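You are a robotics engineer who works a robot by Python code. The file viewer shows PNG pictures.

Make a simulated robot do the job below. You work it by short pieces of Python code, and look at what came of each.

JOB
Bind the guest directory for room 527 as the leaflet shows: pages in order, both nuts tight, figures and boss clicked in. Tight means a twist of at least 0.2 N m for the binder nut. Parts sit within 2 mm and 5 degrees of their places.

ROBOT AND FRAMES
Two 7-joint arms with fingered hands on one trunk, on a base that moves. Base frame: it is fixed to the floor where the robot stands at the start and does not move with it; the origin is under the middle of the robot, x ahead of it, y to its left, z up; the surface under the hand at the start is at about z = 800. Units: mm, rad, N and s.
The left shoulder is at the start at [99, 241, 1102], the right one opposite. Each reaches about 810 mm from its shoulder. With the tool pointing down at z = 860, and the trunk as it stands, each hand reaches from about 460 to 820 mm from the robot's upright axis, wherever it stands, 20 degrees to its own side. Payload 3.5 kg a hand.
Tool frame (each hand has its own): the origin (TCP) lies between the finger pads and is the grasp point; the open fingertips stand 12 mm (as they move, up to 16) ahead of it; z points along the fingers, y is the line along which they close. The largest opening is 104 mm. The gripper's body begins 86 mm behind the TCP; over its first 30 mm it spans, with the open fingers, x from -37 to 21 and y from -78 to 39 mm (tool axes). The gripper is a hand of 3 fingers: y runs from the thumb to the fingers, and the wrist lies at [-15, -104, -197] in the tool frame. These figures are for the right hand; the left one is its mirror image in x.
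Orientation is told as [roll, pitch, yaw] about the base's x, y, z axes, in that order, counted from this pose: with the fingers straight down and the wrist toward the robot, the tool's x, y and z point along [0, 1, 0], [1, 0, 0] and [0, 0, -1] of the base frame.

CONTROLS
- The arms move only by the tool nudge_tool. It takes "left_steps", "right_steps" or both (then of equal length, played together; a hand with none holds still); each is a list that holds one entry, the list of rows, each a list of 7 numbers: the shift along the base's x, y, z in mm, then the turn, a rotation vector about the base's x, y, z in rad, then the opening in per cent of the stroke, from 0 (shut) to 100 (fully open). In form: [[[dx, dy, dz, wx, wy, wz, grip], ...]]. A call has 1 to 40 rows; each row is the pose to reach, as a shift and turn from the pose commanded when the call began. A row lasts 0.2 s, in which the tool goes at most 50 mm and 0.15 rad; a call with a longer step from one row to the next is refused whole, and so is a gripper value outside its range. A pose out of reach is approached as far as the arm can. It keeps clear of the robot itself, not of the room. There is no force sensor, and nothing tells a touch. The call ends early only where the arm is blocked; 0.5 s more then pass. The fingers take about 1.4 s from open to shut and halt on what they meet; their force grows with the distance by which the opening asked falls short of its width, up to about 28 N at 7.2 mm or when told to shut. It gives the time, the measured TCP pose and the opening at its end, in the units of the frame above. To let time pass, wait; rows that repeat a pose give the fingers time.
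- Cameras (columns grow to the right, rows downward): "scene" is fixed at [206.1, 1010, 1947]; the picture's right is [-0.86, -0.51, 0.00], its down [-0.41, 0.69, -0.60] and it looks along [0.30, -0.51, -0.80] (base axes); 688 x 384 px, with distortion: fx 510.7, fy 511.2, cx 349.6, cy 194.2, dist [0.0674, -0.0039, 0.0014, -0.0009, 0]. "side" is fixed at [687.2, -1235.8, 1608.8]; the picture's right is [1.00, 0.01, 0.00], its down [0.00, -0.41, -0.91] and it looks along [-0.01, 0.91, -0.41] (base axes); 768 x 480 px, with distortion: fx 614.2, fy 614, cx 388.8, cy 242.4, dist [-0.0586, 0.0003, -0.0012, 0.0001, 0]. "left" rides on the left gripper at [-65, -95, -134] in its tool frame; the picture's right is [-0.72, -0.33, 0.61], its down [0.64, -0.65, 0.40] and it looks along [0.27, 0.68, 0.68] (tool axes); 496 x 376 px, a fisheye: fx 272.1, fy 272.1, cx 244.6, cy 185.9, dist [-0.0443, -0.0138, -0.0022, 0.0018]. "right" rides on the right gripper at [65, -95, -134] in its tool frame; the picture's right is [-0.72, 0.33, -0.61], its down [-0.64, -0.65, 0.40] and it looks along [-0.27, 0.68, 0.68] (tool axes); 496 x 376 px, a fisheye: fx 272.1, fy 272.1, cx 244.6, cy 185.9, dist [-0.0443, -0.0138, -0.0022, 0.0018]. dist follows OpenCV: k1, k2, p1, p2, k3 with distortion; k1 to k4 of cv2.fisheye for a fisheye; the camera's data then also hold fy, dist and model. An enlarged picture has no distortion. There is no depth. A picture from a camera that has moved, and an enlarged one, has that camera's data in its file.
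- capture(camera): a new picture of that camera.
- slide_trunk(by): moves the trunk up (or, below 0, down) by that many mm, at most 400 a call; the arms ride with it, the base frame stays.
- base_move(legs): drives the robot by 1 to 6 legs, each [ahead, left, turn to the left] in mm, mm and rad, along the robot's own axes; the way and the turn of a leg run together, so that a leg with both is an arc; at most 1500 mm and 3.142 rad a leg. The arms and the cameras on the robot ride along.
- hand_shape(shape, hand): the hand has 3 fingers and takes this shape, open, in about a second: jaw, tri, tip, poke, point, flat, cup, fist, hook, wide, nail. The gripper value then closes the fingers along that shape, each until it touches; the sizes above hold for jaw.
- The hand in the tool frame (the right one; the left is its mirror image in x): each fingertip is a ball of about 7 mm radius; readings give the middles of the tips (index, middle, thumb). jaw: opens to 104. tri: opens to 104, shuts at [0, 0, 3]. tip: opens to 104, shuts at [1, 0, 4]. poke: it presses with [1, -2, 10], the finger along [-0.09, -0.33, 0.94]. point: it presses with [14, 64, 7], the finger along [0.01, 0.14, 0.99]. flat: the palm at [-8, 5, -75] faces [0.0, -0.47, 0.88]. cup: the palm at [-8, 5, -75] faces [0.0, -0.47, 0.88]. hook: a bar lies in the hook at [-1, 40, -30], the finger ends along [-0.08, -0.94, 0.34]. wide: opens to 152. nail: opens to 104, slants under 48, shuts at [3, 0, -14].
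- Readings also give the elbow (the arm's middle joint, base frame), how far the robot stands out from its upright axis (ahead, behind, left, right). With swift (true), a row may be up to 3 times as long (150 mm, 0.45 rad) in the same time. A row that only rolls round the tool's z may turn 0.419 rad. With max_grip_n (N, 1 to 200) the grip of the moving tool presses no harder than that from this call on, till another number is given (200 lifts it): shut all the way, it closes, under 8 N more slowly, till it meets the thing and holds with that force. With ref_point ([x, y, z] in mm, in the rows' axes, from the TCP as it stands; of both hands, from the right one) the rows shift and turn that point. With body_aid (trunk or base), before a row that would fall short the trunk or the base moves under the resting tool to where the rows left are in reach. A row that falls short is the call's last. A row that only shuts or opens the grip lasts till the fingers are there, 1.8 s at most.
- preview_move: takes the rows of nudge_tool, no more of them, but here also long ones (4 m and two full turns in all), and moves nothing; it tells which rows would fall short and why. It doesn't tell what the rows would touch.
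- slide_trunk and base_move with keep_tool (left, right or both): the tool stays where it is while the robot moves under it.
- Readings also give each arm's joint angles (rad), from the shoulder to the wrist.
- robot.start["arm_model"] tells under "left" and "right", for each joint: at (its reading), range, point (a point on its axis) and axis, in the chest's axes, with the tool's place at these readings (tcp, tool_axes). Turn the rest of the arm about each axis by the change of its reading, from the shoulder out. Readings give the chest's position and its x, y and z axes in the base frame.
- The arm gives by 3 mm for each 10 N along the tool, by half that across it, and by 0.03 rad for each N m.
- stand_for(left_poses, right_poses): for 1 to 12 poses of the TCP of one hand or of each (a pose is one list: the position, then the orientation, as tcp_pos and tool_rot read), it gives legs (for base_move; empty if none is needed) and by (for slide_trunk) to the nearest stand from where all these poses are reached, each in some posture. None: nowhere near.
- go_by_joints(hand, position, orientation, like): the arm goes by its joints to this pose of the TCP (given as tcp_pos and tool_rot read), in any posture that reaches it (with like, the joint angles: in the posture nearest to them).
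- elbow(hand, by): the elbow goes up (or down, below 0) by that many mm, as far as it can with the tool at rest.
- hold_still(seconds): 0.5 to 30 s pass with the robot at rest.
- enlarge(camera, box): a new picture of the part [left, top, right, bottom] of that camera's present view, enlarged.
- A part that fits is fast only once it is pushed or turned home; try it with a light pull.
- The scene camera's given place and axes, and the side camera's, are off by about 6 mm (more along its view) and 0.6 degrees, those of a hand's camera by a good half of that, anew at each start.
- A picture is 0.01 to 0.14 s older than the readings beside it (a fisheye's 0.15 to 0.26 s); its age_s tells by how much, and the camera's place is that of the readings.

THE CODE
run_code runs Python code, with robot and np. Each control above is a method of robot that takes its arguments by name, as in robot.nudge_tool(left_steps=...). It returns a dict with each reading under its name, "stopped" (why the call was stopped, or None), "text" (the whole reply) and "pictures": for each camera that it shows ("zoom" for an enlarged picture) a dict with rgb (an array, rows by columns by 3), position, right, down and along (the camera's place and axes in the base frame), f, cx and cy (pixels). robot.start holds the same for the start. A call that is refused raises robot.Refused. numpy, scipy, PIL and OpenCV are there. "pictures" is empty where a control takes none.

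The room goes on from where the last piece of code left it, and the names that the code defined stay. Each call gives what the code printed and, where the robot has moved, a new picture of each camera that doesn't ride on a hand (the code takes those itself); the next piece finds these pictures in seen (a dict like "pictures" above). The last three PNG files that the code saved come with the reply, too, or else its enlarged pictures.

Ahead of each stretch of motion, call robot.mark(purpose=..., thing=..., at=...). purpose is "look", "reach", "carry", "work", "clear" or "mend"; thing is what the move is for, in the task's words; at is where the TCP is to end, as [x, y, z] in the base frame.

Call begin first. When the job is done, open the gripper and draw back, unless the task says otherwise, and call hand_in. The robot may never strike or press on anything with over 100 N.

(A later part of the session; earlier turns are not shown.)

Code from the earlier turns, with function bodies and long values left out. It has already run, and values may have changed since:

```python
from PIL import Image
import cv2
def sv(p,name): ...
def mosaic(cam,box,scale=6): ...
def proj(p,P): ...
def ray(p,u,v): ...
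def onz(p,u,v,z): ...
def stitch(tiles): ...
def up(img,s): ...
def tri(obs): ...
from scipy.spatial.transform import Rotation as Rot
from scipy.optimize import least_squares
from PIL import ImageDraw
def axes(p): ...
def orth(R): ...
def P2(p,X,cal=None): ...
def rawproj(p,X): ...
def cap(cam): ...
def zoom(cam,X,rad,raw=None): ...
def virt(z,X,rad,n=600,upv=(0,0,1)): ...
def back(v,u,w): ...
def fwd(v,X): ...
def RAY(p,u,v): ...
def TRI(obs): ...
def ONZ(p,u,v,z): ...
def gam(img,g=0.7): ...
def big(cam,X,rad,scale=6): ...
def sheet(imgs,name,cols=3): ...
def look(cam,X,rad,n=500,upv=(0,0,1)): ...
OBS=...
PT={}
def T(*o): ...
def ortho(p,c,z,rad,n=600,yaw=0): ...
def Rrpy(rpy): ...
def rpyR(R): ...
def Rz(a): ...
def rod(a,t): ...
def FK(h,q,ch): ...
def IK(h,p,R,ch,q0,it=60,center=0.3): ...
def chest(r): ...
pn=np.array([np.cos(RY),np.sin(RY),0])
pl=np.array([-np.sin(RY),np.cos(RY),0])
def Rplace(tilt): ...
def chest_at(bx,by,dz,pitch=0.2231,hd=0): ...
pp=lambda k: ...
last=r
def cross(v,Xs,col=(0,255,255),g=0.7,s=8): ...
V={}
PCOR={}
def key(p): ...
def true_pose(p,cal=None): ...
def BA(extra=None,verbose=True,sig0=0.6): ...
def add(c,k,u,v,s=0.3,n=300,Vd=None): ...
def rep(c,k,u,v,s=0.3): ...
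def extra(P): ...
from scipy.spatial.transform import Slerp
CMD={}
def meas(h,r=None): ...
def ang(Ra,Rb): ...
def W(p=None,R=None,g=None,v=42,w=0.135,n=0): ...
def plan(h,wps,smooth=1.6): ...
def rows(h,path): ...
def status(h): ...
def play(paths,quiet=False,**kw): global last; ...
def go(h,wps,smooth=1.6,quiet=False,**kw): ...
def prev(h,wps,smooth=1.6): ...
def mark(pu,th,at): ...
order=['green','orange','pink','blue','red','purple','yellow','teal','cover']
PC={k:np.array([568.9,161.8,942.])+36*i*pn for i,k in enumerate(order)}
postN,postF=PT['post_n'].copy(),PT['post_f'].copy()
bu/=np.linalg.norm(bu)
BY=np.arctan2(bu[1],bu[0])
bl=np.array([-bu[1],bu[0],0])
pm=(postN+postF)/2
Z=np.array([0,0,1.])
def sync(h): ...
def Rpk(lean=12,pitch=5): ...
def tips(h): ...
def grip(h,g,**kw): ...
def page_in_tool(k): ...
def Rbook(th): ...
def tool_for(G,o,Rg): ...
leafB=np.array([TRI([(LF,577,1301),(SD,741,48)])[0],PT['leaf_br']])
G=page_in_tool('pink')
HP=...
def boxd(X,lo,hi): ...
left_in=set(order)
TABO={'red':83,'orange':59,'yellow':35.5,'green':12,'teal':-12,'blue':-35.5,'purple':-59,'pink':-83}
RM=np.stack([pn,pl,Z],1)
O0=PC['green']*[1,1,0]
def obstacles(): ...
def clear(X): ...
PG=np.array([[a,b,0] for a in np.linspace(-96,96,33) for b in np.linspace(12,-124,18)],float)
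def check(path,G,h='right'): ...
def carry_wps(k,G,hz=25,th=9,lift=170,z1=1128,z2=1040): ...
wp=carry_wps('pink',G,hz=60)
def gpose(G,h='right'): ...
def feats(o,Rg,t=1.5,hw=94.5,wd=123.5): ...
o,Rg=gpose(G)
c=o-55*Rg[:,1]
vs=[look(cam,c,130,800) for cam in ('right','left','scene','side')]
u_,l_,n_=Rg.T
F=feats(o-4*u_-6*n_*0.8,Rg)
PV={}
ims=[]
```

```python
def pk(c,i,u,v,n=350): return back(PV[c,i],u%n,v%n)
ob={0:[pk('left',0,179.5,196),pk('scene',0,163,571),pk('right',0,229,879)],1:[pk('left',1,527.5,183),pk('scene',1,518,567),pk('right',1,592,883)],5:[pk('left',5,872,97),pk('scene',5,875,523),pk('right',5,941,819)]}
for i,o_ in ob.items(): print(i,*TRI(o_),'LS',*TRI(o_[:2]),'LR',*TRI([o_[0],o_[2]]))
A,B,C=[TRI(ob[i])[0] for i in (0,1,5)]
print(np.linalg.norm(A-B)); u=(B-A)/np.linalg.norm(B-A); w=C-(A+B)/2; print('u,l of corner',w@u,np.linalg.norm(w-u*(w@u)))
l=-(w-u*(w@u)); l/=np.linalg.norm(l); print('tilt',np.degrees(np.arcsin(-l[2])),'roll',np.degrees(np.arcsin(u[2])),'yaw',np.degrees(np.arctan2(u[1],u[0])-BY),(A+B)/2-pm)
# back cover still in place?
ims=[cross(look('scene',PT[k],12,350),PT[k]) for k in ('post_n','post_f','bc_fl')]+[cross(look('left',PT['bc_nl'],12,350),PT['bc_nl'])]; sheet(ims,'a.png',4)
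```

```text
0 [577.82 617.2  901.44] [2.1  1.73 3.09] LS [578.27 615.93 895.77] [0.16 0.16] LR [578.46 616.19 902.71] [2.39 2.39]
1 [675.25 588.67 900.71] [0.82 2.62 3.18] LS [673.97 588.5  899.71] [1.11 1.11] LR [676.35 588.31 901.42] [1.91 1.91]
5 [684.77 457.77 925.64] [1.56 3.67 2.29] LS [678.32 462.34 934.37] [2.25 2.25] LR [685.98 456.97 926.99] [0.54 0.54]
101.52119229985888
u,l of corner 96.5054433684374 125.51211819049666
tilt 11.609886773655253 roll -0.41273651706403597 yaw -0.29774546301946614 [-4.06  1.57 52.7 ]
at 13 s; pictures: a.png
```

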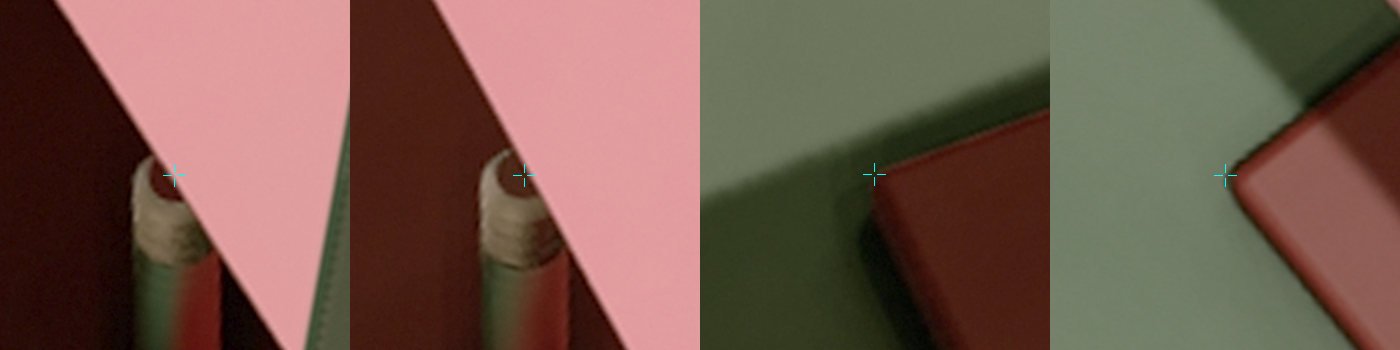

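```python
def settle(t=0.5,hs=('right',)):
    global last
    last=robot.hold_still(seconds=t)
    for h in hs: status(h)
settle(0.5,('right','left'))
PV={}; ims=[]
for cam,idx in (('left',(0,1,5,4)),('scene',(0,1,5,4)),('right',(0,1,5,3))):
    for i in idx:
        PV[cam,i]=look(cam,F[i],12,350); ims.append(cross(PV[cam,i],F[i],g=0.8))
sheet(ims,'a.png',4); print([ (v['src']['age_s'],key(v['src'])) for v in PV.values()][::4])
```

```text
right t=13.4 tcp [600.  488.3 925.6] err [-1.53 -0.24 -1.11] rot err mrad [ 1.95 -1.49 -1.31] w 0.1 
   q [ 1.45  0.01 -1.33  1.72 -2.21  1.24  0.47] elbow [505.5, 71.8, 1005.8] tips [[5.4, 6.0, 4.0], [-11.6, 6.3, 4.5], [0.1, -4.8, 3.6]] stopped None
left t=13.4 tcp [ 553.6  650.9 1110.7] err [0.2 0.2 0.1] rot err mrad [0. 0. 0.] w 103.6 
   q [ 1.45  1.18 -0.3   2.1   1.43 -2.01  0.67] elbow [344.6, 804.0, 1085.1] tips [[-5.2, 58.6, 2.5], [11.4, 58.2, 3.8], [-1.0, -58.5, 1.7]] stopped None
[(0.247, ('left', np.float64(459.8), np.float64(586.1), np.float64(1243.7))), (0.014, ('scene', np.float64(206.1), np.float64(1010.0), np.float64(1947.0))), (0.199, ('right', np.float64(614.1), np.float64(364.8), np.float64(1052.0)))]
at 13 s; pictures: scene, side, a.png
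```

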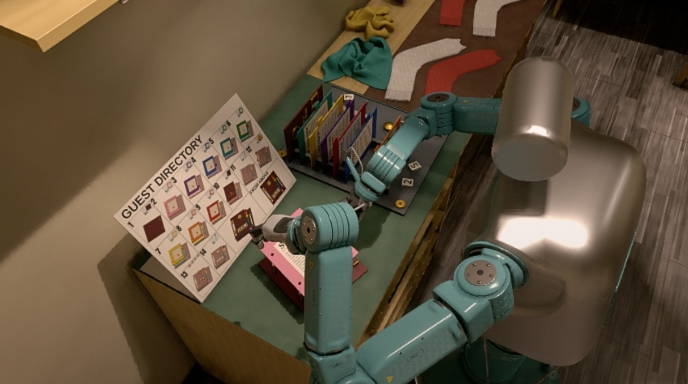

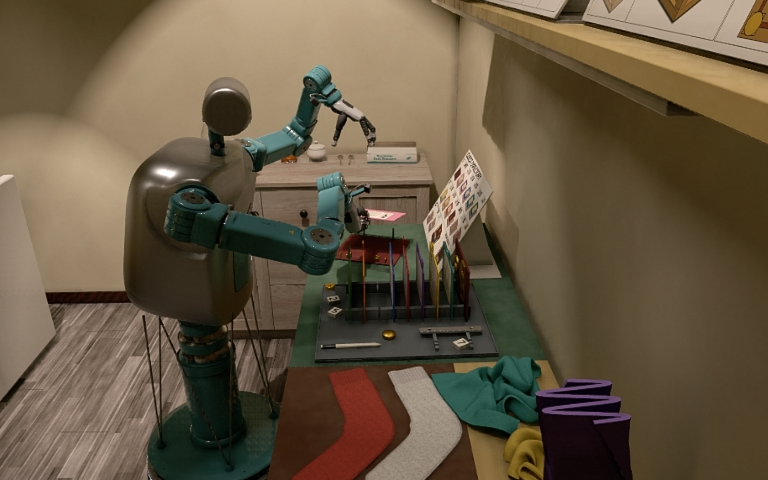

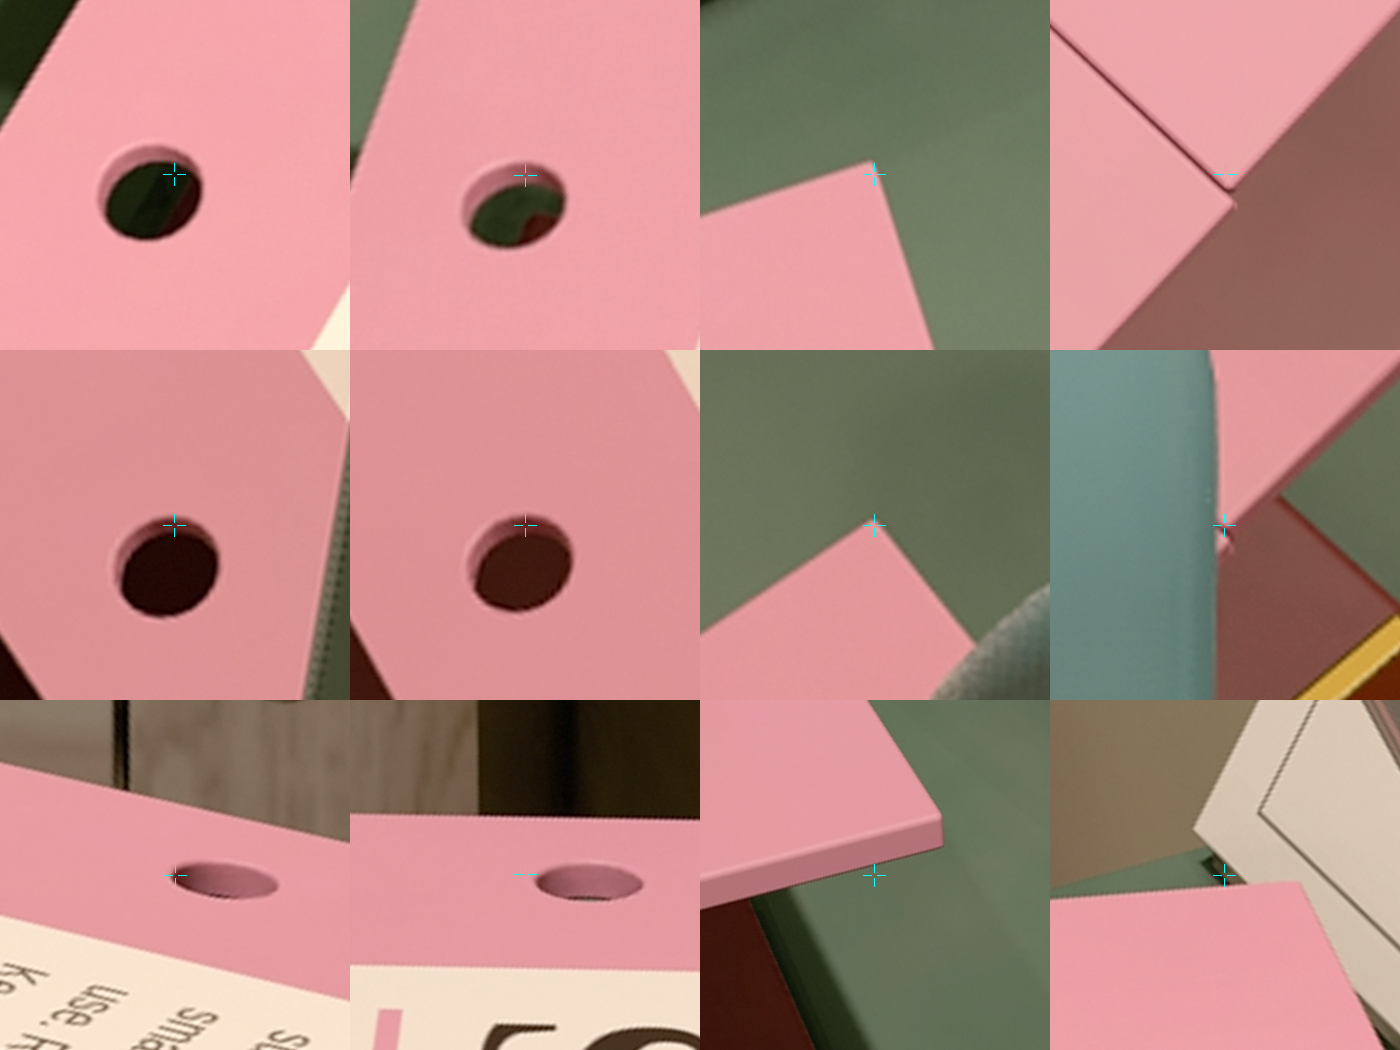

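```python
ob={0:[pk('left',0,150,190.5),pk('scene',0,166,566),pk('right',0,224.5,879.5)],1:[pk('left',1,514,205),pk('scene',1,520,562),pk('right',1,589.5,882)],5:[pk('left',5,873,159),pk('scene',5,875,518),pk('right',5,942,815)]}
for i,o_ in ob.items(): print(i,*TRI(o_),'LS',*TRI(o_[:2]),'LR',*TRI([o_[0],o_[2]]))
items=[('left','bc_nl'),('left','bc_nr'),('left','cov_L'),('left','leaf_br'),('right','bc_fr'),('right','bc_fl'),('right','leaf_bl'),('scene','leaf_bl'),('left','leaf_bl'),('scene','leaf_br'),('side','leaf_bl'),('right','post_f')]
PT['leaf_bl']=leafB[0]
ims=[]
for c,k in items:
    try:
        V[c,k]=look(c,PT[k],12,300); ims.append(cross(V[c,k],PT[k]))
    except Exception as e: print(c,k,e); ims.append(np.zeros((300,300,3),np.uint8))
sheet(ims,'a.png',4)
```

```text
0 [577.61 617.97 901.63] [1.24 1.43 2.66] LS [576.38 617.57 901.27] [0.1 0.1] LR [578.31 618.21 901.67] [1.95 1.95]
1 [674.79 588.99 900.54] [1.63 1.93 3.54] LS [672.76 589.06 900.57] [0.08 0.08] LR [675.93 589.32 900.46] [2.56 2.56]
5 [684.31 458.29 924.21] [1.46 2.17 3.62] LS [681.54 459.28 925.35] [0.23 0.23] LR [685.57 458.27 924.25] [2.53 2.53]
at 13 s; pictures: a.png
```

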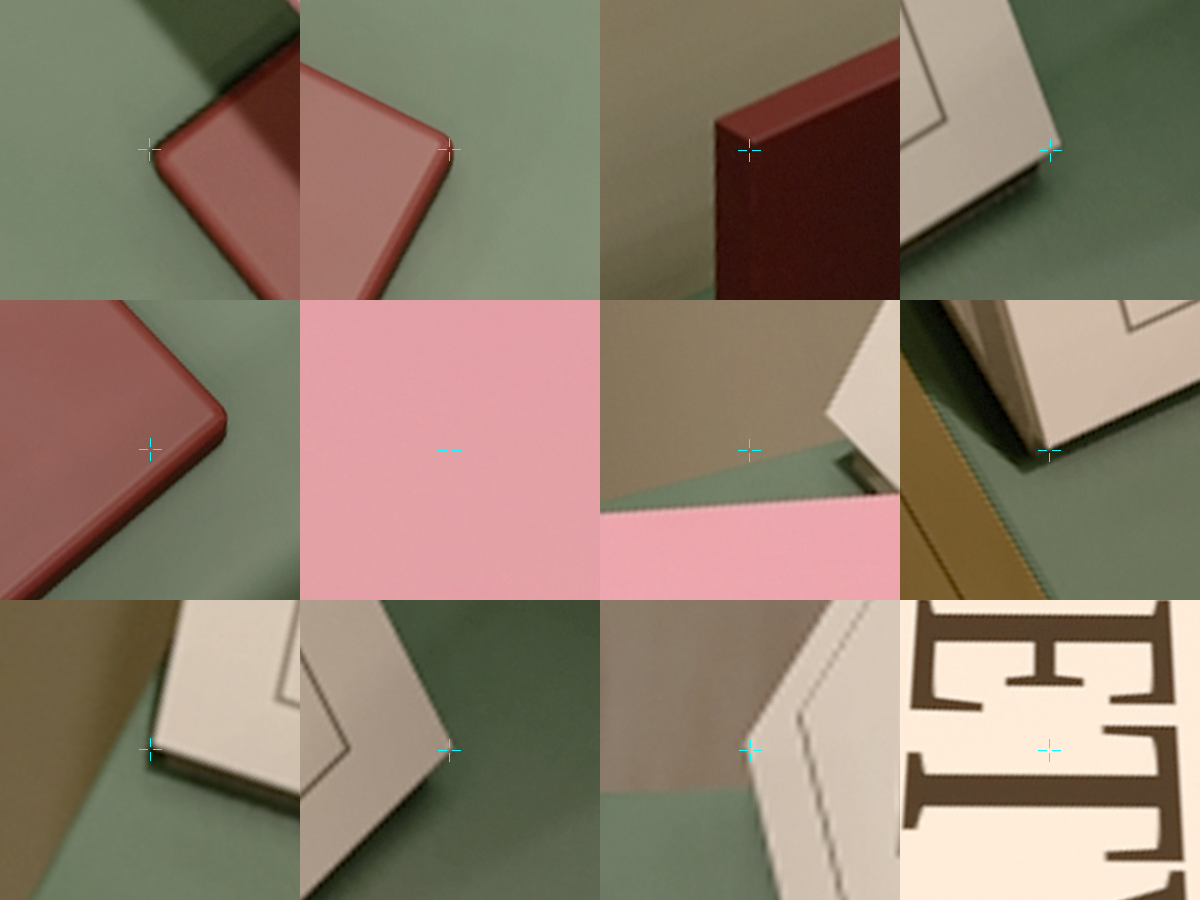

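```python
for i in ob: OBS['pk%d'%i]=[o+(0.15 if i<2 else 0.3,) for o in ob[i]]
add('left','bc_nl',153,156,.4); add('left','bc_nr',453,145,.4); add('left','cov_L',752,144); add('left','leaf_br',1061,145)
add('right','bc_fr',227,414,.4); add('right','leaf_bl',825,413); add('scene','leaf_bl',1044,451); add('left','leaf_bl',152,747); rep('scene','leaf_br',452,749); add('side','leaf_bl',746,740)
ex1=extra
def extra(P): return ex1(P)+[(np.linalg.norm(P['pk0']-P['pk1'])-100)/0.15]
BA(extra)
```

```text
scene [ 0.05 -0.24 -0.15] [-2.06 -2.03  8.02]
side [ 0.1  -0.25  0.56] [ 4.33  0.12 -7.66]
left [ 0.41 -0.25  0.01] [ 1.36 -0.06  2.02]
right [-0.07  0.03 -0.01] [ 3.7   1.74 -0.84]
left [ 339.5  299.8 1244.6] [-0.43 -1.44 -0.29] [-0.14  0.06  0.29]
left [ 459.7  586.  1243.5] [1.14 1.47 0.08] [ 0.17 -0.09 -0.23]
left [ 459.8  586.1 1243.7] [-0.14 -0.36  0.22] [ 0.    0.03 -0.01]
right [ 378.3   58.  1167. ] [-0.19 -1.16 -0.36] [-0.2  -0.03 -0.1 ]
right [ 496.2  344.8 1166.3] [-0.11  0.96  0.19] [ 0.34  0.06 -0.1 ]
right [ 614.1  364.8 1052. ] [0.19 0.19 0.16] [-0.05  0.01  0.18]
post_n [584.49 611.59 849.14] le0.02 sc0.12 si0.06
post_f [680.63 583.94 849.13] ri0.18 le0.01 ri0.00 sc0.06 si0.09
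bc_nl [539.2  640.64 804.04] sc0.31 si0.11 le0.06 le0.19
bc_fl [734.76 584.38 804.07] le0.22 le0.13 sc0.09 si0.22
bc_fr [682.38 402.56 804.06] sc0.25 si0.78 le0.58 ri0.26 le0.15 ri0.04 ri0.05
bc_nr [486.97 458.8  803.96] sc0.53 si0.81 le0.66 le0.11 ri0.18 le0.21
nut1 [507.27 247.72 820.33] le0.06 ri0.31 sc0.06 si0.07
pentip [653.38 -33.34 812.08] sc0.83 le0.39 ri0.40 si0.12
green_R [574.75  63.92 942.66] le0.28 ri0.51 sc0.22 si0.21
green_L [564.1  253.68 942.59] si0.34 le0.51 ri0.53 ri0.23
orange_L [599.76 255.43 942.59] sc0.48 le0.23 ri0.16 ri0.07
cov_L [850.74 276.68 946.71] le0.71 ri0.41 le0.19 ri0.06 sc0.21 si0.10 le0.23
cov_R [862.2   73.14 946.71] le0.26 ri0.19 sc0.22 si0.19
leaf_br [799.97 317.08 805.32] le0.17 le0.10 sc0.07
pk0 [577.91 614.41 903.16] le0.05 sc0.08 ri0.08
pk1 [673.88 585.99 902.51] le0.03 sc0.08 ri0.04
pk5 [682.65 456.68 927.13] le0.04 sc0.01 ri0.05
leaf_bl [783.27 737.38 804.21] ri0.10 sc0.12 le0.10 si0.06
at 13 s; pictures: none, as the robot has not moved
```

```python
from scipy import ndimage as ndi
dW=np.array([1.8,-3.05,0.55]); PC={k:v+dW for k,v in PC.items()}; O0=PC['green']*[1,1,0]
def setbook(a,b):
    global postN,postF,bu,bl,BY,pm
    postN,postF=np.array(a),np.array(b); bu=postF-postN; bu[2]=0; bu/=np.linalg.norm(bu); BY=np.arctan2(bu[1],bu[0]); bl=np.array([-bu[1],bu[0],0]); pm=(postN+postF)/2
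setbook(PT['post_n'],PT['post_f'])
def planeview(p,o,Rg,rad,n):
    s=2*rad/n; f=lambda a,b: o+Rg[:,0]*(n/2-b)*s+Rg[:,1]*(n/2-a)*s
    q=np.float32([[0,0],[n,0],[n,n],[0,n]]); H=cv2.getPerspectiveTransform(q,np.float32([P2(p,f(*a)) for a in q]))
    return dict(rgb=cv2.warpPerspective(p['rgb'],H,(n,n),flags=cv2.INTER_CUBIC|cv2.WARP_INVERSE_MAP),H=H,src=p,f=f,s=s)
def findhole(cam,X,Rg,t=3.0,r=3.55,rad=12,search=7,n=300,z=None):
    z=z or zoom(cam,X,rad*1.5); v=planeview(z,X,Rg,rad,n); s=v['s']
    I=gam(v['rgb'],0.6).astype(np.float32); I=cv2.GaussianBlur(I,(0,0),1.6)
    gx=np.gradient(I,axis=1); gy=np.gradient(I,axis=0)
    kb=fwd(v,X-t*Rg[:,2])[0]-n/2; th=np.linspace(0,2*np.pi,72,endpoint=False); d=np.c_[np.cos(th),np.sin(th)]
    top=d*r/s; vis=np.linalg.norm(top+kb,axis=1)<r/s
    P=np.r_[top,(top+kb)[vis]]; D=np.r_[d,d[vis]]
    m=int(search/s); S=np.zeros((2*m+1,2*m+1)); yy,xx=np.mgrid[-m:m+1,-m:m+1].astype(np.float32)
    for p_,d_ in zip(P,D):
        g=np.linalg.norm(gx*d_[0]+gy*d_[1],axis=2); g=(g/(g+4)).astype(np.float32)
        S+=cv2.remap(g,xx+np.float32(n/2+p_[0]),yy+np.float32(n/2+p_[1]),cv2.INTER_LINEAR)
    S=cv2.GaussianBlur(S/len(P),(0,0),1); j,i=np.unravel_index(S.argmax(),S.shape); c=np.array([i-m,j-m],float)
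    if 0<i<2*m and 0<j<2*m:
        c+=[0.5*(S[j,i-1]-S[j,i+1])/(S[j,i-1]-2*S[j,i]+S[j,i+1]),0.5*(S[j-1,i]-S[j+1,i])/(S[j-1,i]-2*S[j,i]+S[j+1,i])]
    c+=n/2; im=Image.fromarray(gam(v['rgb'],0.7)); dr=ImageDraw.Draw(im)
    for p_ in P[::3]: dr.ellipse([*(c+p_-.7),*(c+p_+.7)],fill=(0,255,255))
    v['show']=np.array(im); v['score']=S.max(); v['ob']=back(v,*c); return v
def addcross(img,uvs,col=(255,255,0),s=7):
    im=Image.fromarray(img); d=ImageDraw.Draw(im)
    for u,w in np.atleast_2d(uvs):
        for a,b in ((1,0),(-1,0),(0,1),(0,-1)): d.line([(u+a*2,w+b*2),(u+a*(2+s),w+b*(2+s))],fill=col)
    return np.array(im)
def measure_page(G,t=3.0,cams=('left','scene'),search=7,name='a.png',r=3.55,half=50):
    """hole midpoint and pose from stereo; tilt from the grip line"""
    o,Rg=gpose(G); Hs=[]; ims=[]; es=[]
    for sgn,post in ((-1,postN),(1,postF)):
        X=o+Rg@[sgn*half,0,t/2]; vs=[findhole(c,X,Rg,t,r=r,search=search) for c in cams]
        Y,e=TRI([v['ob'] for v in vs]); Hs.append(Y); es+=list(e)+[v['score'] for v in vs]; ims+=[addcross(v['show'],fwd(v,post)) for v in vs]
    for k,c in (('bc_nl','left'),('bc_fl','scene')): ims.append(cross(look(c,PT[k],12,300),PT[k]))
    sheet(ims,name,len(ims) if len(ims)<=4 else (len(ims)+1)//2)
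    A,B=Hs; u=(B-A)/np.linalg.norm(B-A); m=(A+B)/2-Rg[:,2]*t/2
    p,R=meas('right'); piv=p+R@[0,0.3,3.7]; l=m-piv; l-=u*(l@u); l/=np.linalg.norm(l); Rn=np.stack([u,l,np.cross(u,l)],1)
    d=m-pm; print('holes dist %.2f'%np.linalg.norm(B-A),'res/score',np.array(es),'\n off u %.2f l %.2f z %.2f | yaw %.2f roll %.2f tilt %.2f'%(d@bu,d@bl,d[2],np.degrees(np.arctan2(u[1],u[0])-BY),np.degrees(np.arcsin(u[2])),np.degrees(np.arcsin(-l[2]))),' grip l %.1f u %.1f'%((piv-m)@l,(piv-m)@u))
    return R.T@(m-p),R.T@Rn
A,B,C=PT['pk0'],PT['pk1'],PT['pk5']; u=(B-A)/np.linalg.norm(B-A); w=C-(A+B)/2; l=-(w-u*(w@u)); print('corner',w@u,np.linalg.norm(l)); l/=np.linalg.norm(l); print('tilt',np.degrees(np.arcsin(-l[2])))
Rn=np.stack([u,l,np.cross(u,l)],1); p,R=meas('right'); G1=(R.T@((A+B)/2-1.5*Rn[:,2]-p),R.T@Rn); print(G1,G)
G2=measure_page(G1); print(G2)
```

```text
corner 95.01012329525494 124.02995209648911
tilt 11.58805006043046
(array([-21.96,  -3.97, 114.95]), array([[ 0.99, -0.13,  0.01],
       [ 0.01, -0.04, -1.  ],
       [ 0.13,  0.99, -0.04]])) (array([-19.11, -10.46, 115.91]), array([[ 0.99, -0.14,  0.01],
       [-0.  , -0.09, -1.  ],
       [ 0.14,  0.99, -0.09]]))
holes dist 100.17 res/score [0.02 0.02 0.85 0.85 0.02 0.02 0.8  0.81] 
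 off u -7.03 l 0.26 z 52.17 | yaw -0.41 roll -0.33 tilt 11.79  grip l -113.3 u 7.2
(array([-21.91,  -3.93, 115.03]), array([[ 0.99, -0.13,  0.01],
       [ 0.01, -0.04, -1.  ],
       [ 0.13,  0.99, -0.04]]))
at 13 s; pictures: a.png
```

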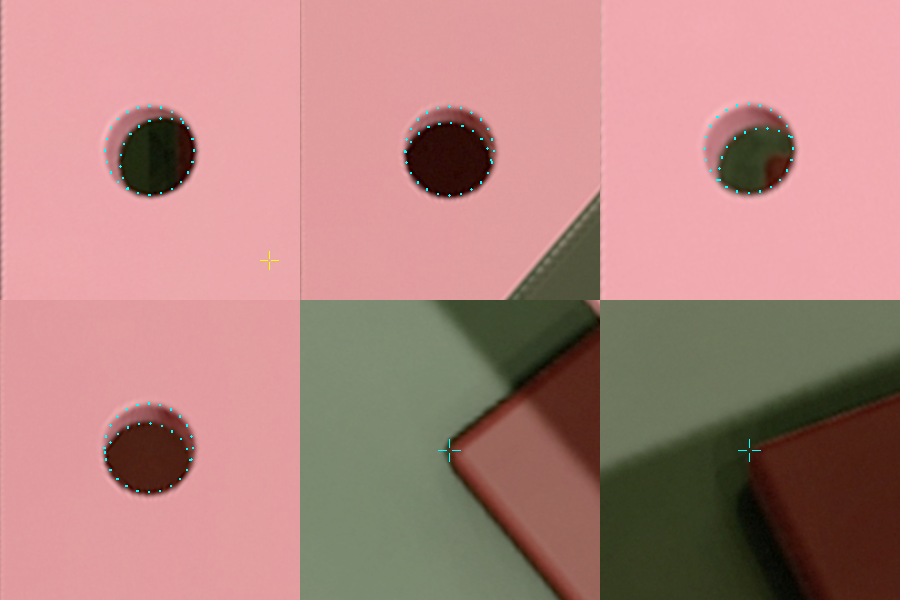

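```python
G=G2; sync('right')
ph,Rh=tool_for(G,pm+4.8*Z,Rbook(8.5))
mark('carry','pink page',ph)
go('right',[W(ph+8*Z,Rh,v=20),W(ph,Rh,v=8)],1.2,quiet=True); settle()
G=measure_page(G,search=3,r=3.6)
```

```text
right t=15.3 tcp [608.3 484.6 871.4] err [ 1.28 -0.2  -0.25] rot err mrad [-4.99  2.21 -6.4 ] w 0.1 
   q [ 1.33  0.06 -1.4   1.7  -2.34  1.09  0.44] elbow [488.9, 56.5, 969.7] tips [[5.4, 6.0, 4.0], [-13.0, 5.9, 4.8], [0.1, -4.8, 3.6]] stopped None
holes dist 100.24 res/score [0.05 0.05 0.81 0.83 0.07 0.07 0.82 0.81] 
 off u 1.26 l 0.86 z 3.23 | yaw -0.20 roll -0.53 tilt 9.13  grip l -114.2 u 7.4
at 15 s; pictures: scene, side, a.png
```

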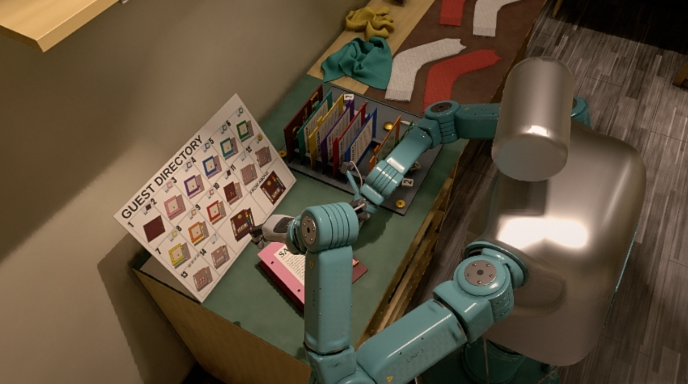

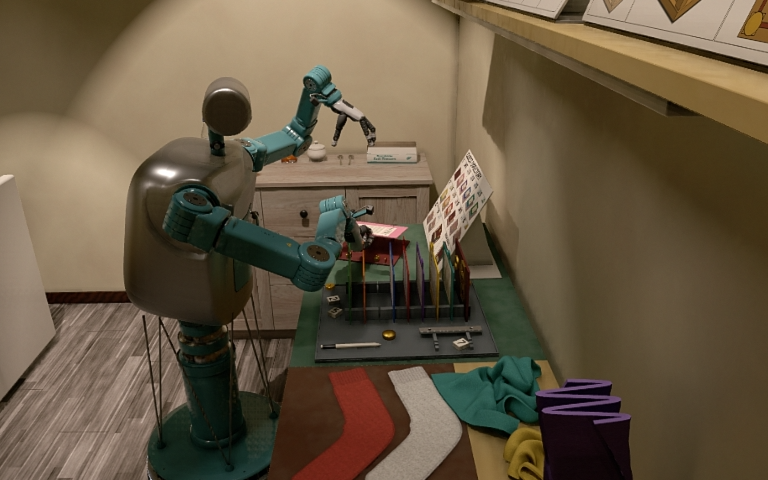

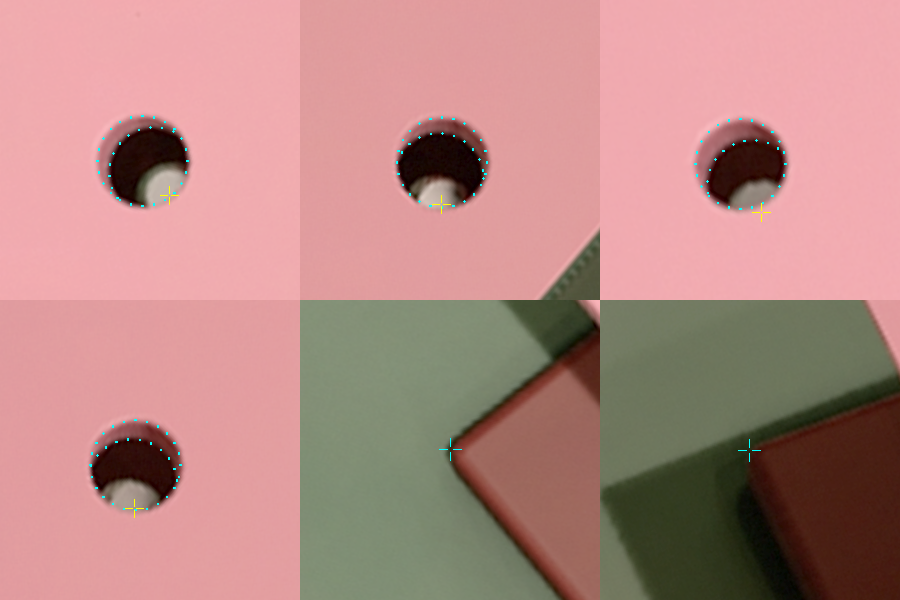

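```python
def gmag(rgb):
    I=cv2.GaussianBlur(gam(rgb,0.6).astype(np.float32),(0,0),2); g=np.sqrt((np.gradient(I,axis=0)**2+np.gradient(I,axis=1)**2).sum(2)); return g/(g+3)
REFS={}
for k in ('bc_nl','leaf_br','leaf_bl','bc_nr'):
    v=V['left',k]; c=fwd(v,PT[k])[0]; REFS[k]=(gmag(v['rgb']),c)
def register(cam='left',names=('bc_nl','leaf_br','leaf_bl','bc_nr'),verbose=True):
    rw=cap(cam); PCOR.pop(key(rw),None); ob=[]
    for k in names:
        v=virt(zoom(cam,PT[k],14.4,rw),PT[k],12,300); g0,c=REFS[k]; g=gmag(v['rgb'])
        m=cv2.matchTemplate(g,g0[75:225,75:225],cv2.TM_CCOEFF_NORMED); j,i=np.unravel_index(m.argmax(),m.shape)
        if m.max()>0.6: ob.append((k,back(v,c[0]+i-75,c[1]+j-75),m.max()))
    def res(x):
        PCOR[key(rw)]=x; r=[]
        for k,o,s in ob:
            O,d=RAY(*o); e=PT[k]-O; r+=list((e-d*(e@d))/0.1)
        return np.r_[r,x[:3]/0.0012,x[3:]/0.3]
    s=least_squares(res,np.zeros(6),x_scale=[1e-3]*3+[1]*3,loss='soft_l1'); r=res(s.x)
    if verbose: print('reg',s.x[:3]*1000,s.x[3:],[(k,round(float(q),2),round(float(np.linalg.norm(r[3*i:3*i+3])*0.1),2)) for i,(k,o,q) in enumerate(ob)])
register(); G=measure_page(G,search=3,r=3.6)
```

```text
reg [-0.25 -0.3   0.24] [ 0.02 -0.   -0.03] [('bc_nl', 0.96, 0.03), ('leaf_br', 0.97, 0.01), ('leaf_bl', 0.98, 0.02), ('bc_nr', 0.99, 0.01)]
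holes dist 100.15 res/score [0.03 0.03 0.81 0.83 0.02 0.02 0.81 0.8 ] 
 off u 1.05 l 0.96 z 3.60 | yaw -0.18 roll -0.50 tilt 8.94  grip l -114.2 u 7.6
at 15 s; pictures: a.png
```

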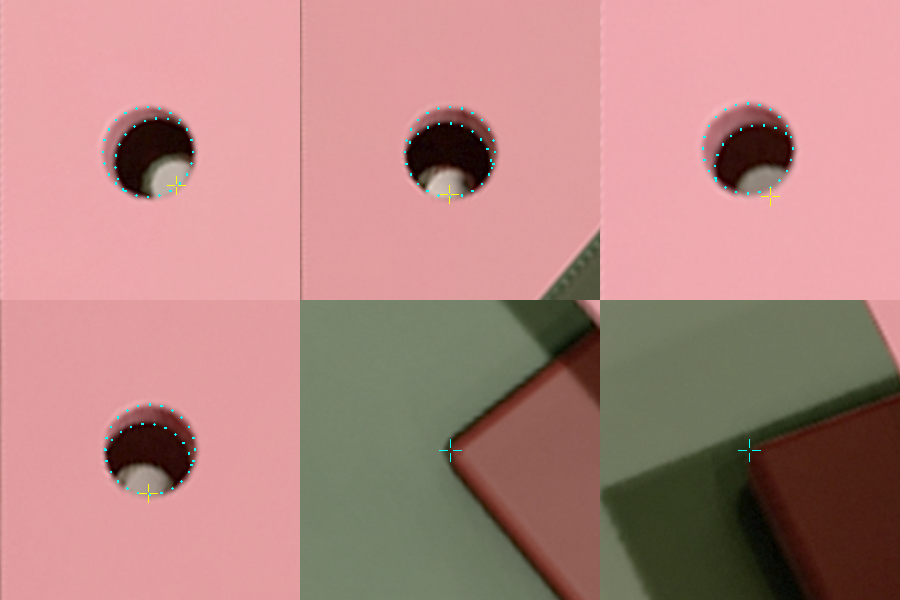

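```python
sync('right')
pm2=pm+0.2*bu+0.2*bl
p1,R1=tool_for(G,pm2+2.5*Z,Rbook(8.7))
mark('carry','pink page',p1-10.5*Z)
go('right',[W(p1,R1,n=1.5),W(p1-10.5*Z,R1,v=3.5)],1.0,quiet=True); settle()
register(); G=measure_page(G,search=3,r=3.6)
sheet([gam(look('left',pm-50*bl,130,700)['rgb']),gam(look('side',pm-120*bl,130,700)['rgb'])],'b.png',2)
```

```text
right t=17.3 tcp [607.6 483.9 860.7] err [ 0.14 -0.1   1.32] rot err mrad [5.54 0.66 4.48] w 0.1 
   q [ 1.31  0.07 -1.41  1.69 -2.37  1.05  0.43] elbow [485.6, 55.0, 966.3] tips [[5.4, 6.0, 4.0], [-13.3, 5.8, 4.2], [-0.9, -5.9, 2.8]] stopped None
reg [-0.21 -0.16  0.11] [-0.05  0.12  0.  ] [('bc_nl', 0.99, 0.01), ('leaf_br', 0.97, 0.03), ('leaf_bl', 0.98, 0.02), ('bc_nr', 0.99, 0.03)]
holes dist 100.12 res/score [0.04 0.04 0.8  0.82 0.04 0.04 0.76 0.81] 
 off u -2.99 l 0.43 z 1.73 | yaw 1.14 roll -0.14 tilt 4.49  grip l -113.7 u 8.7
at 17 s; pictures: scene, side, a.png, b.png
```

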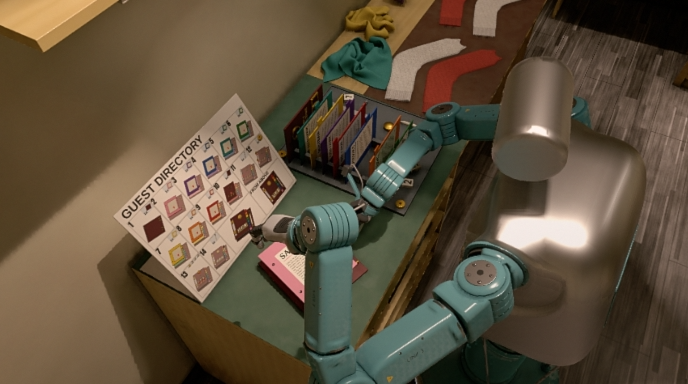

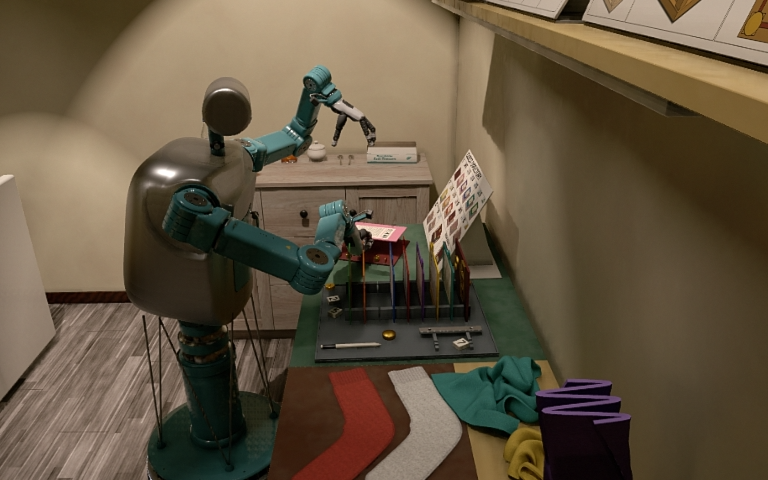

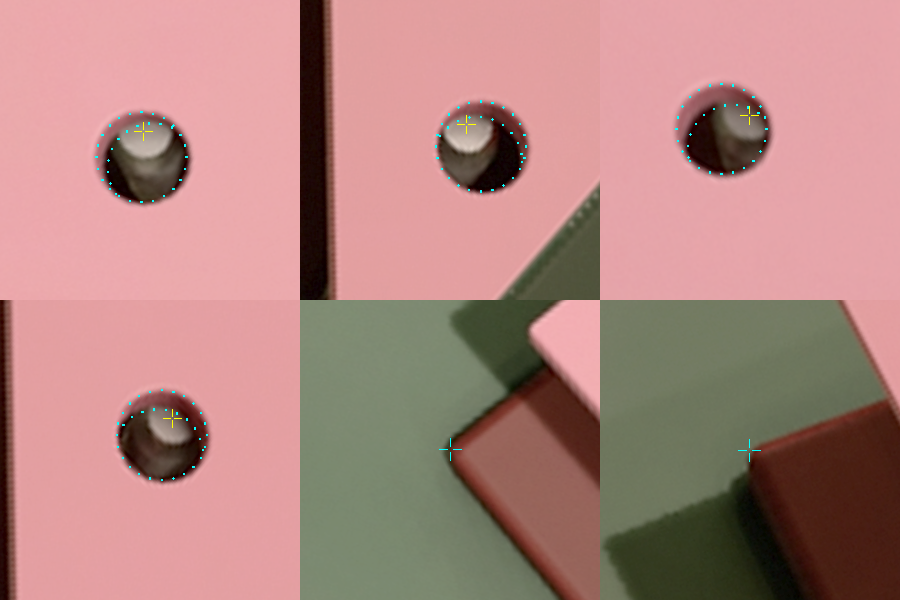

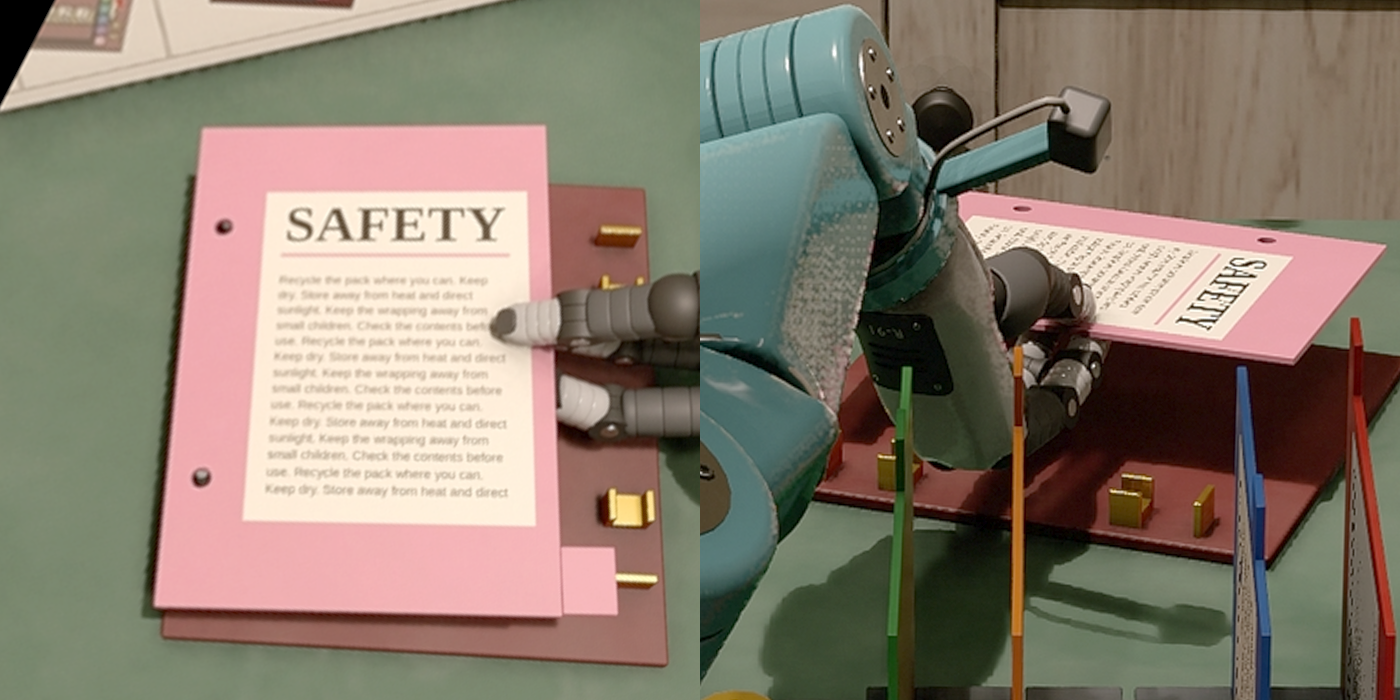

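```python
def shift_page(G,du=0,dl=0,dz=0,dyaw=0,h='right'):
    """commanded pose moved rigidly: turn about the hole midpoint, then shift"""
    o,_=gpose(G,h); p,R=CMD[h]; Q=Rz(np.radians(dyaw)); pmz=meas(h)[0]
    return p+(Q@(pmz-o)-(pmz-o))+du*bu+dl*bl+dz*Z,Q@R
p1,R1=shift_page(G,3.2,-0.3,0,-1.1)
mark('mend','pink page',p1)
go('right',[W(p1,R1,n=2.5)],1.0,quiet=True); settle()
register(); G=measure_page(G,search=6,r=3.6)
```

```text
right t=18.9 tcp [607.7 484.3 860.7] err [-0.55  1.03  1.32] rot err mrad [ 7.46 -0.09  2.7 ] w 0.1 
   q [ 1.3   0.06 -1.41  1.7  -2.39  1.07  0.45] elbow [487.1, 57.4, 963.1] tips [[5.4, 4.5, 3.2], [-5.4, 5.8, 3.8], [-0.9, -5.9, 2.8]] stopped None
reg [-0.14 -0.12  0.31] [ 0.09 -0.03  0.02] [('bc_nl', 0.96, 0.03), ('leaf_br', 0.97, 0.02), ('leaf_bl', 0.98, 0.02), ('bc_nr', 0.99, 0.03)]
holes dist 100.74 res/score [0.44 0.44 0.58 0.6  1.01 1.01 0.58 0.77] 
 off u 0.14 l 0.09 z -8.48 | yaw -0.19 roll 3.41 tilt 9.36  grip l -114.0 u 9.4
at 19 s; pictures: scene, side, a.png
```

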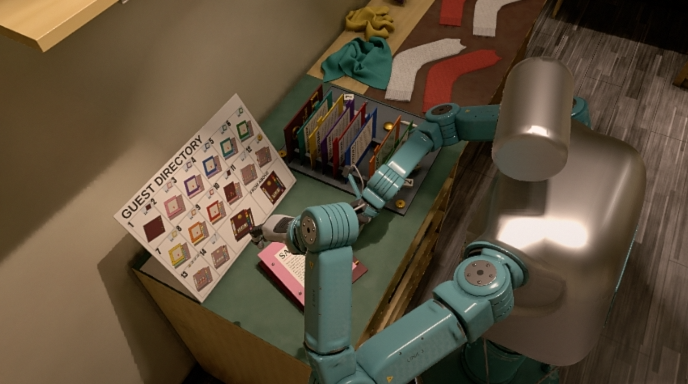

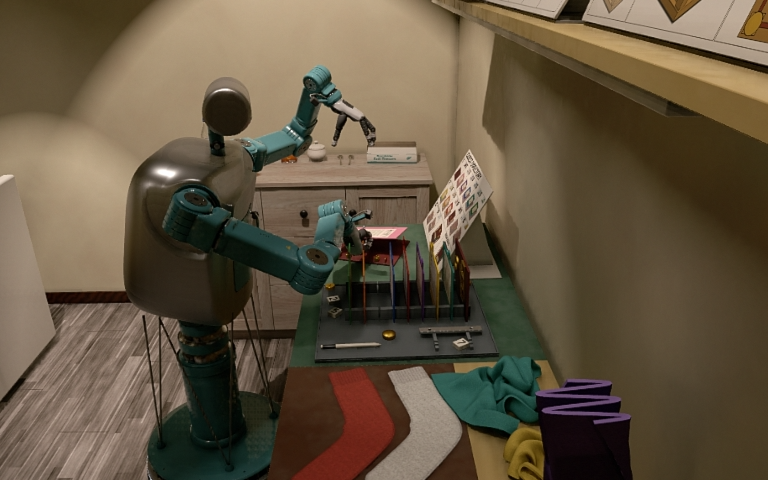

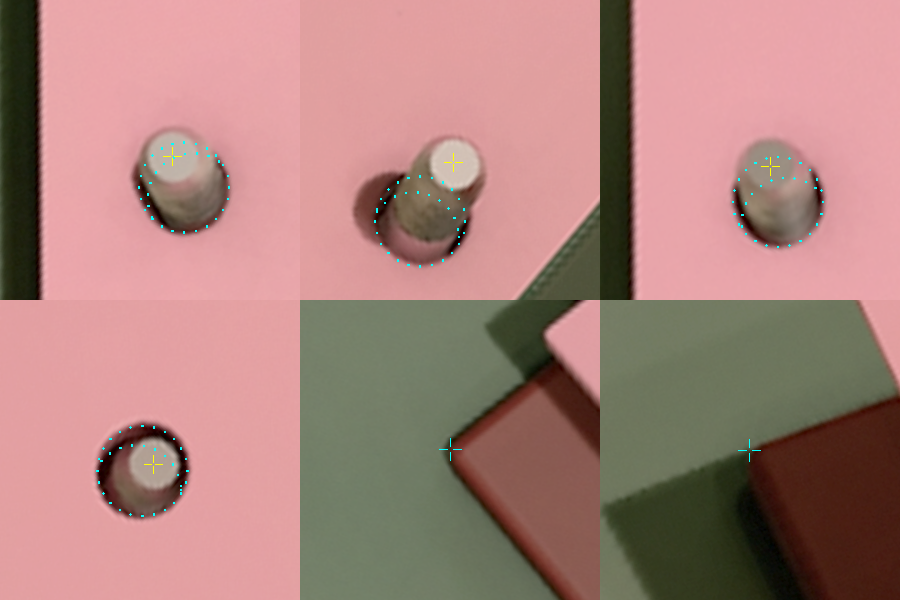

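```python
p,R=CMD['right']; l=Rbook(9)[:,1]
p1=p-11*Z
mark('carry','pink page',p1)
go('right',[W(p1,v=5)],1.0,quiet=True)
mark('clear','pink page',p1-30*l+3*Z)
go('right',[W(p1+3*Z,g=12,n=1.5),W(n=0.5),W(p1+3*Z-30*l,v=12),W(p1+40*Z-40*l,v=25)],1.0); settle()
sheet([gam(look('left',pm-50*bl-40*Z,130,700)['rgb']),gam(look('scene',pm-20*bl-30*Z,100,700)['rgb'])],'b.png',2)
```

```text
right t=22.7 tcp [596.5 446.  896.2] err [-0.83  0.7   1.56] rot err mrad [6.57 0.49 3.66] w 12.6 
   q [ 1.34  0.18 -1.36  1.89 -2.33  1.16  0.48] elbow [488.1, 19.3, 974.6] tips [[5.7, 13.3, 4.0], [-10.8, 12.6, 4.5], [0.3, -14.0, 2.9]] stopped None
right t=23.2 tcp [596.5 446.3 896.1] err [-0.83  1.    1.46] rot err mrad [ 8.39 -0.5   2.72] w 12.6 
   q [ 1.34  0.18 -1.36  1.89 -2.33  1.16  0.48] elbow [488.1, 19.3, 974.6] tips [[5.7, 13.3, 4.0], [-10.8, 12.6, 4.5], [0.3, -14.0, 2.9]] stopped None
at 23 s; pictures: scene, side, b.png
```

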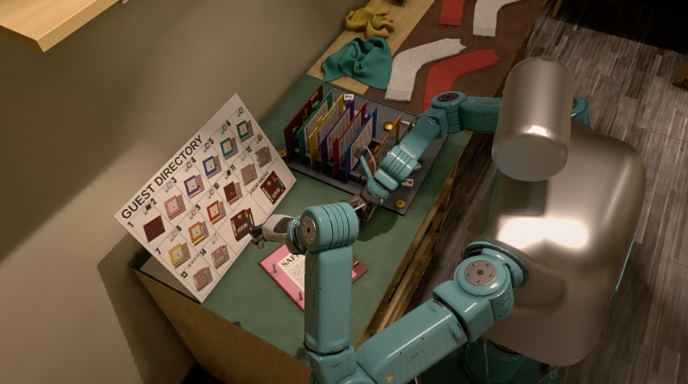

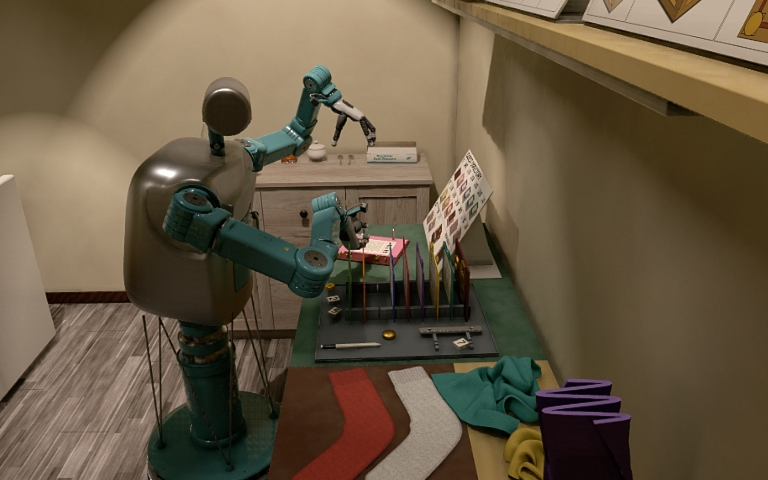

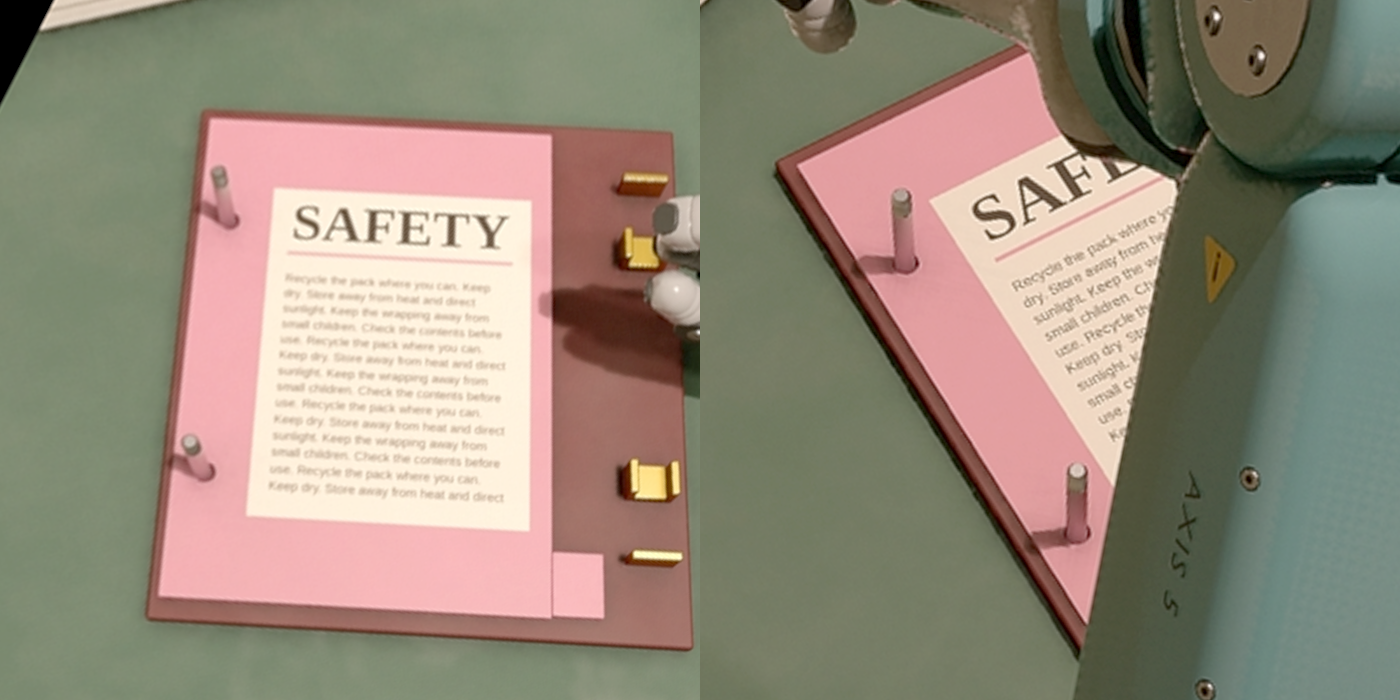

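```python
def findposts(verbose=True,cams=('left','scene'),search=4):
    out=[]; ims=[]
    for P in (postN,postF):
        vs=[findhole(c,P,Rbook(0),0.0,r=2.05,search=search,rad=9) for c in cams]; Y,e=TRI([v['ob'] for v in vs]); out.append(Y); ims+=[v['show'] for v in vs]
        d=Y-P
        if verbose: print('post moved u %.2f l %.2f z %.2f'%(d@bu,d@bl,d[2]),e,[round(float(v['score']),2) for v in vs])
    return out,ims
register(); o_,ims=findposts(); sheet(ims,'a.png',4)
def return_wps(k,du=-2,g=10.5,zpre=19):
    p,R=CMD['right']; Rt=Rpk(8,5); t=PC[k]+du*pl+zpre*Z-0.2*pn; sl=Slerp([0,1],Rot.from_matrix([R,Rt]))
    return [W(np.array([p[0]+0.1*(t[0]-p[0]),p[1]-45,985]),sl(0.28).as_matrix()),W(np.array([p[0]+0.65*(t[0]-p[0]),275,1020]),sl(0.72).as_matrix()),W(t+22*Z,Rt,g),W(t,Rt,v=16)]
wp=return_wps('purple'); check(plan('right',wp,2.0),None); prev('right',wp,2.0)
```

```text
reg [-0.45 -0.17  0.31] [ 0.09 -0.   -0.01] [('bc_nl', 0.96, 0.05), ('leaf_br', 0.97, 0.02), ('leaf_bl', 0.98, 0.04), ('bc_nr', 0.99, 0.02)]
post moved u 0.02 l -0.06 z -0.21 [0.05 0.05] [0.8, 0.82]
post moved u 0.15 l -0.03 z 0.29 [0.04 0.04] [0.62, 0.68]
page      188  181  172  163  156  148  138  125  110   98   84   72   63   56   49   46   54   44   33   23   19
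hand       80   82   82   69   63   68   77   67   54   46   42   50   58   48   40   36   45   35   23   13    9
forearm    86   95  113  134  156  174  188  198  207  216  224  232  238  239  237  232  227  217  204  194  190
zmin      900  912  931  949  968  982  990  994  999 1003 1008 1013 1016 1016 1010 1002  995  987  976  966  962
xmax      598  600  603  607  610  615  624  635  646  657  668    0    0    0    0    0    0    0    0    0    0
ikerr       0    0    0    0    0    0    0    0    0    0    0    0    0    0    0    0    0    0    0    0    0
marg       56   60   62   63   64   66   69   72   71   70   69   69   70   71   74   78   82   82   81   81   80
21 rows: every row is in reach
right fingertips at the last pose, as now bent (base frame): [[762.0, 174.0, 961.0], [764.0, 157.0, 959.0], [736.0, 166.0, 959.0]]
at 23 s; pictures: scene, side, a.png
```

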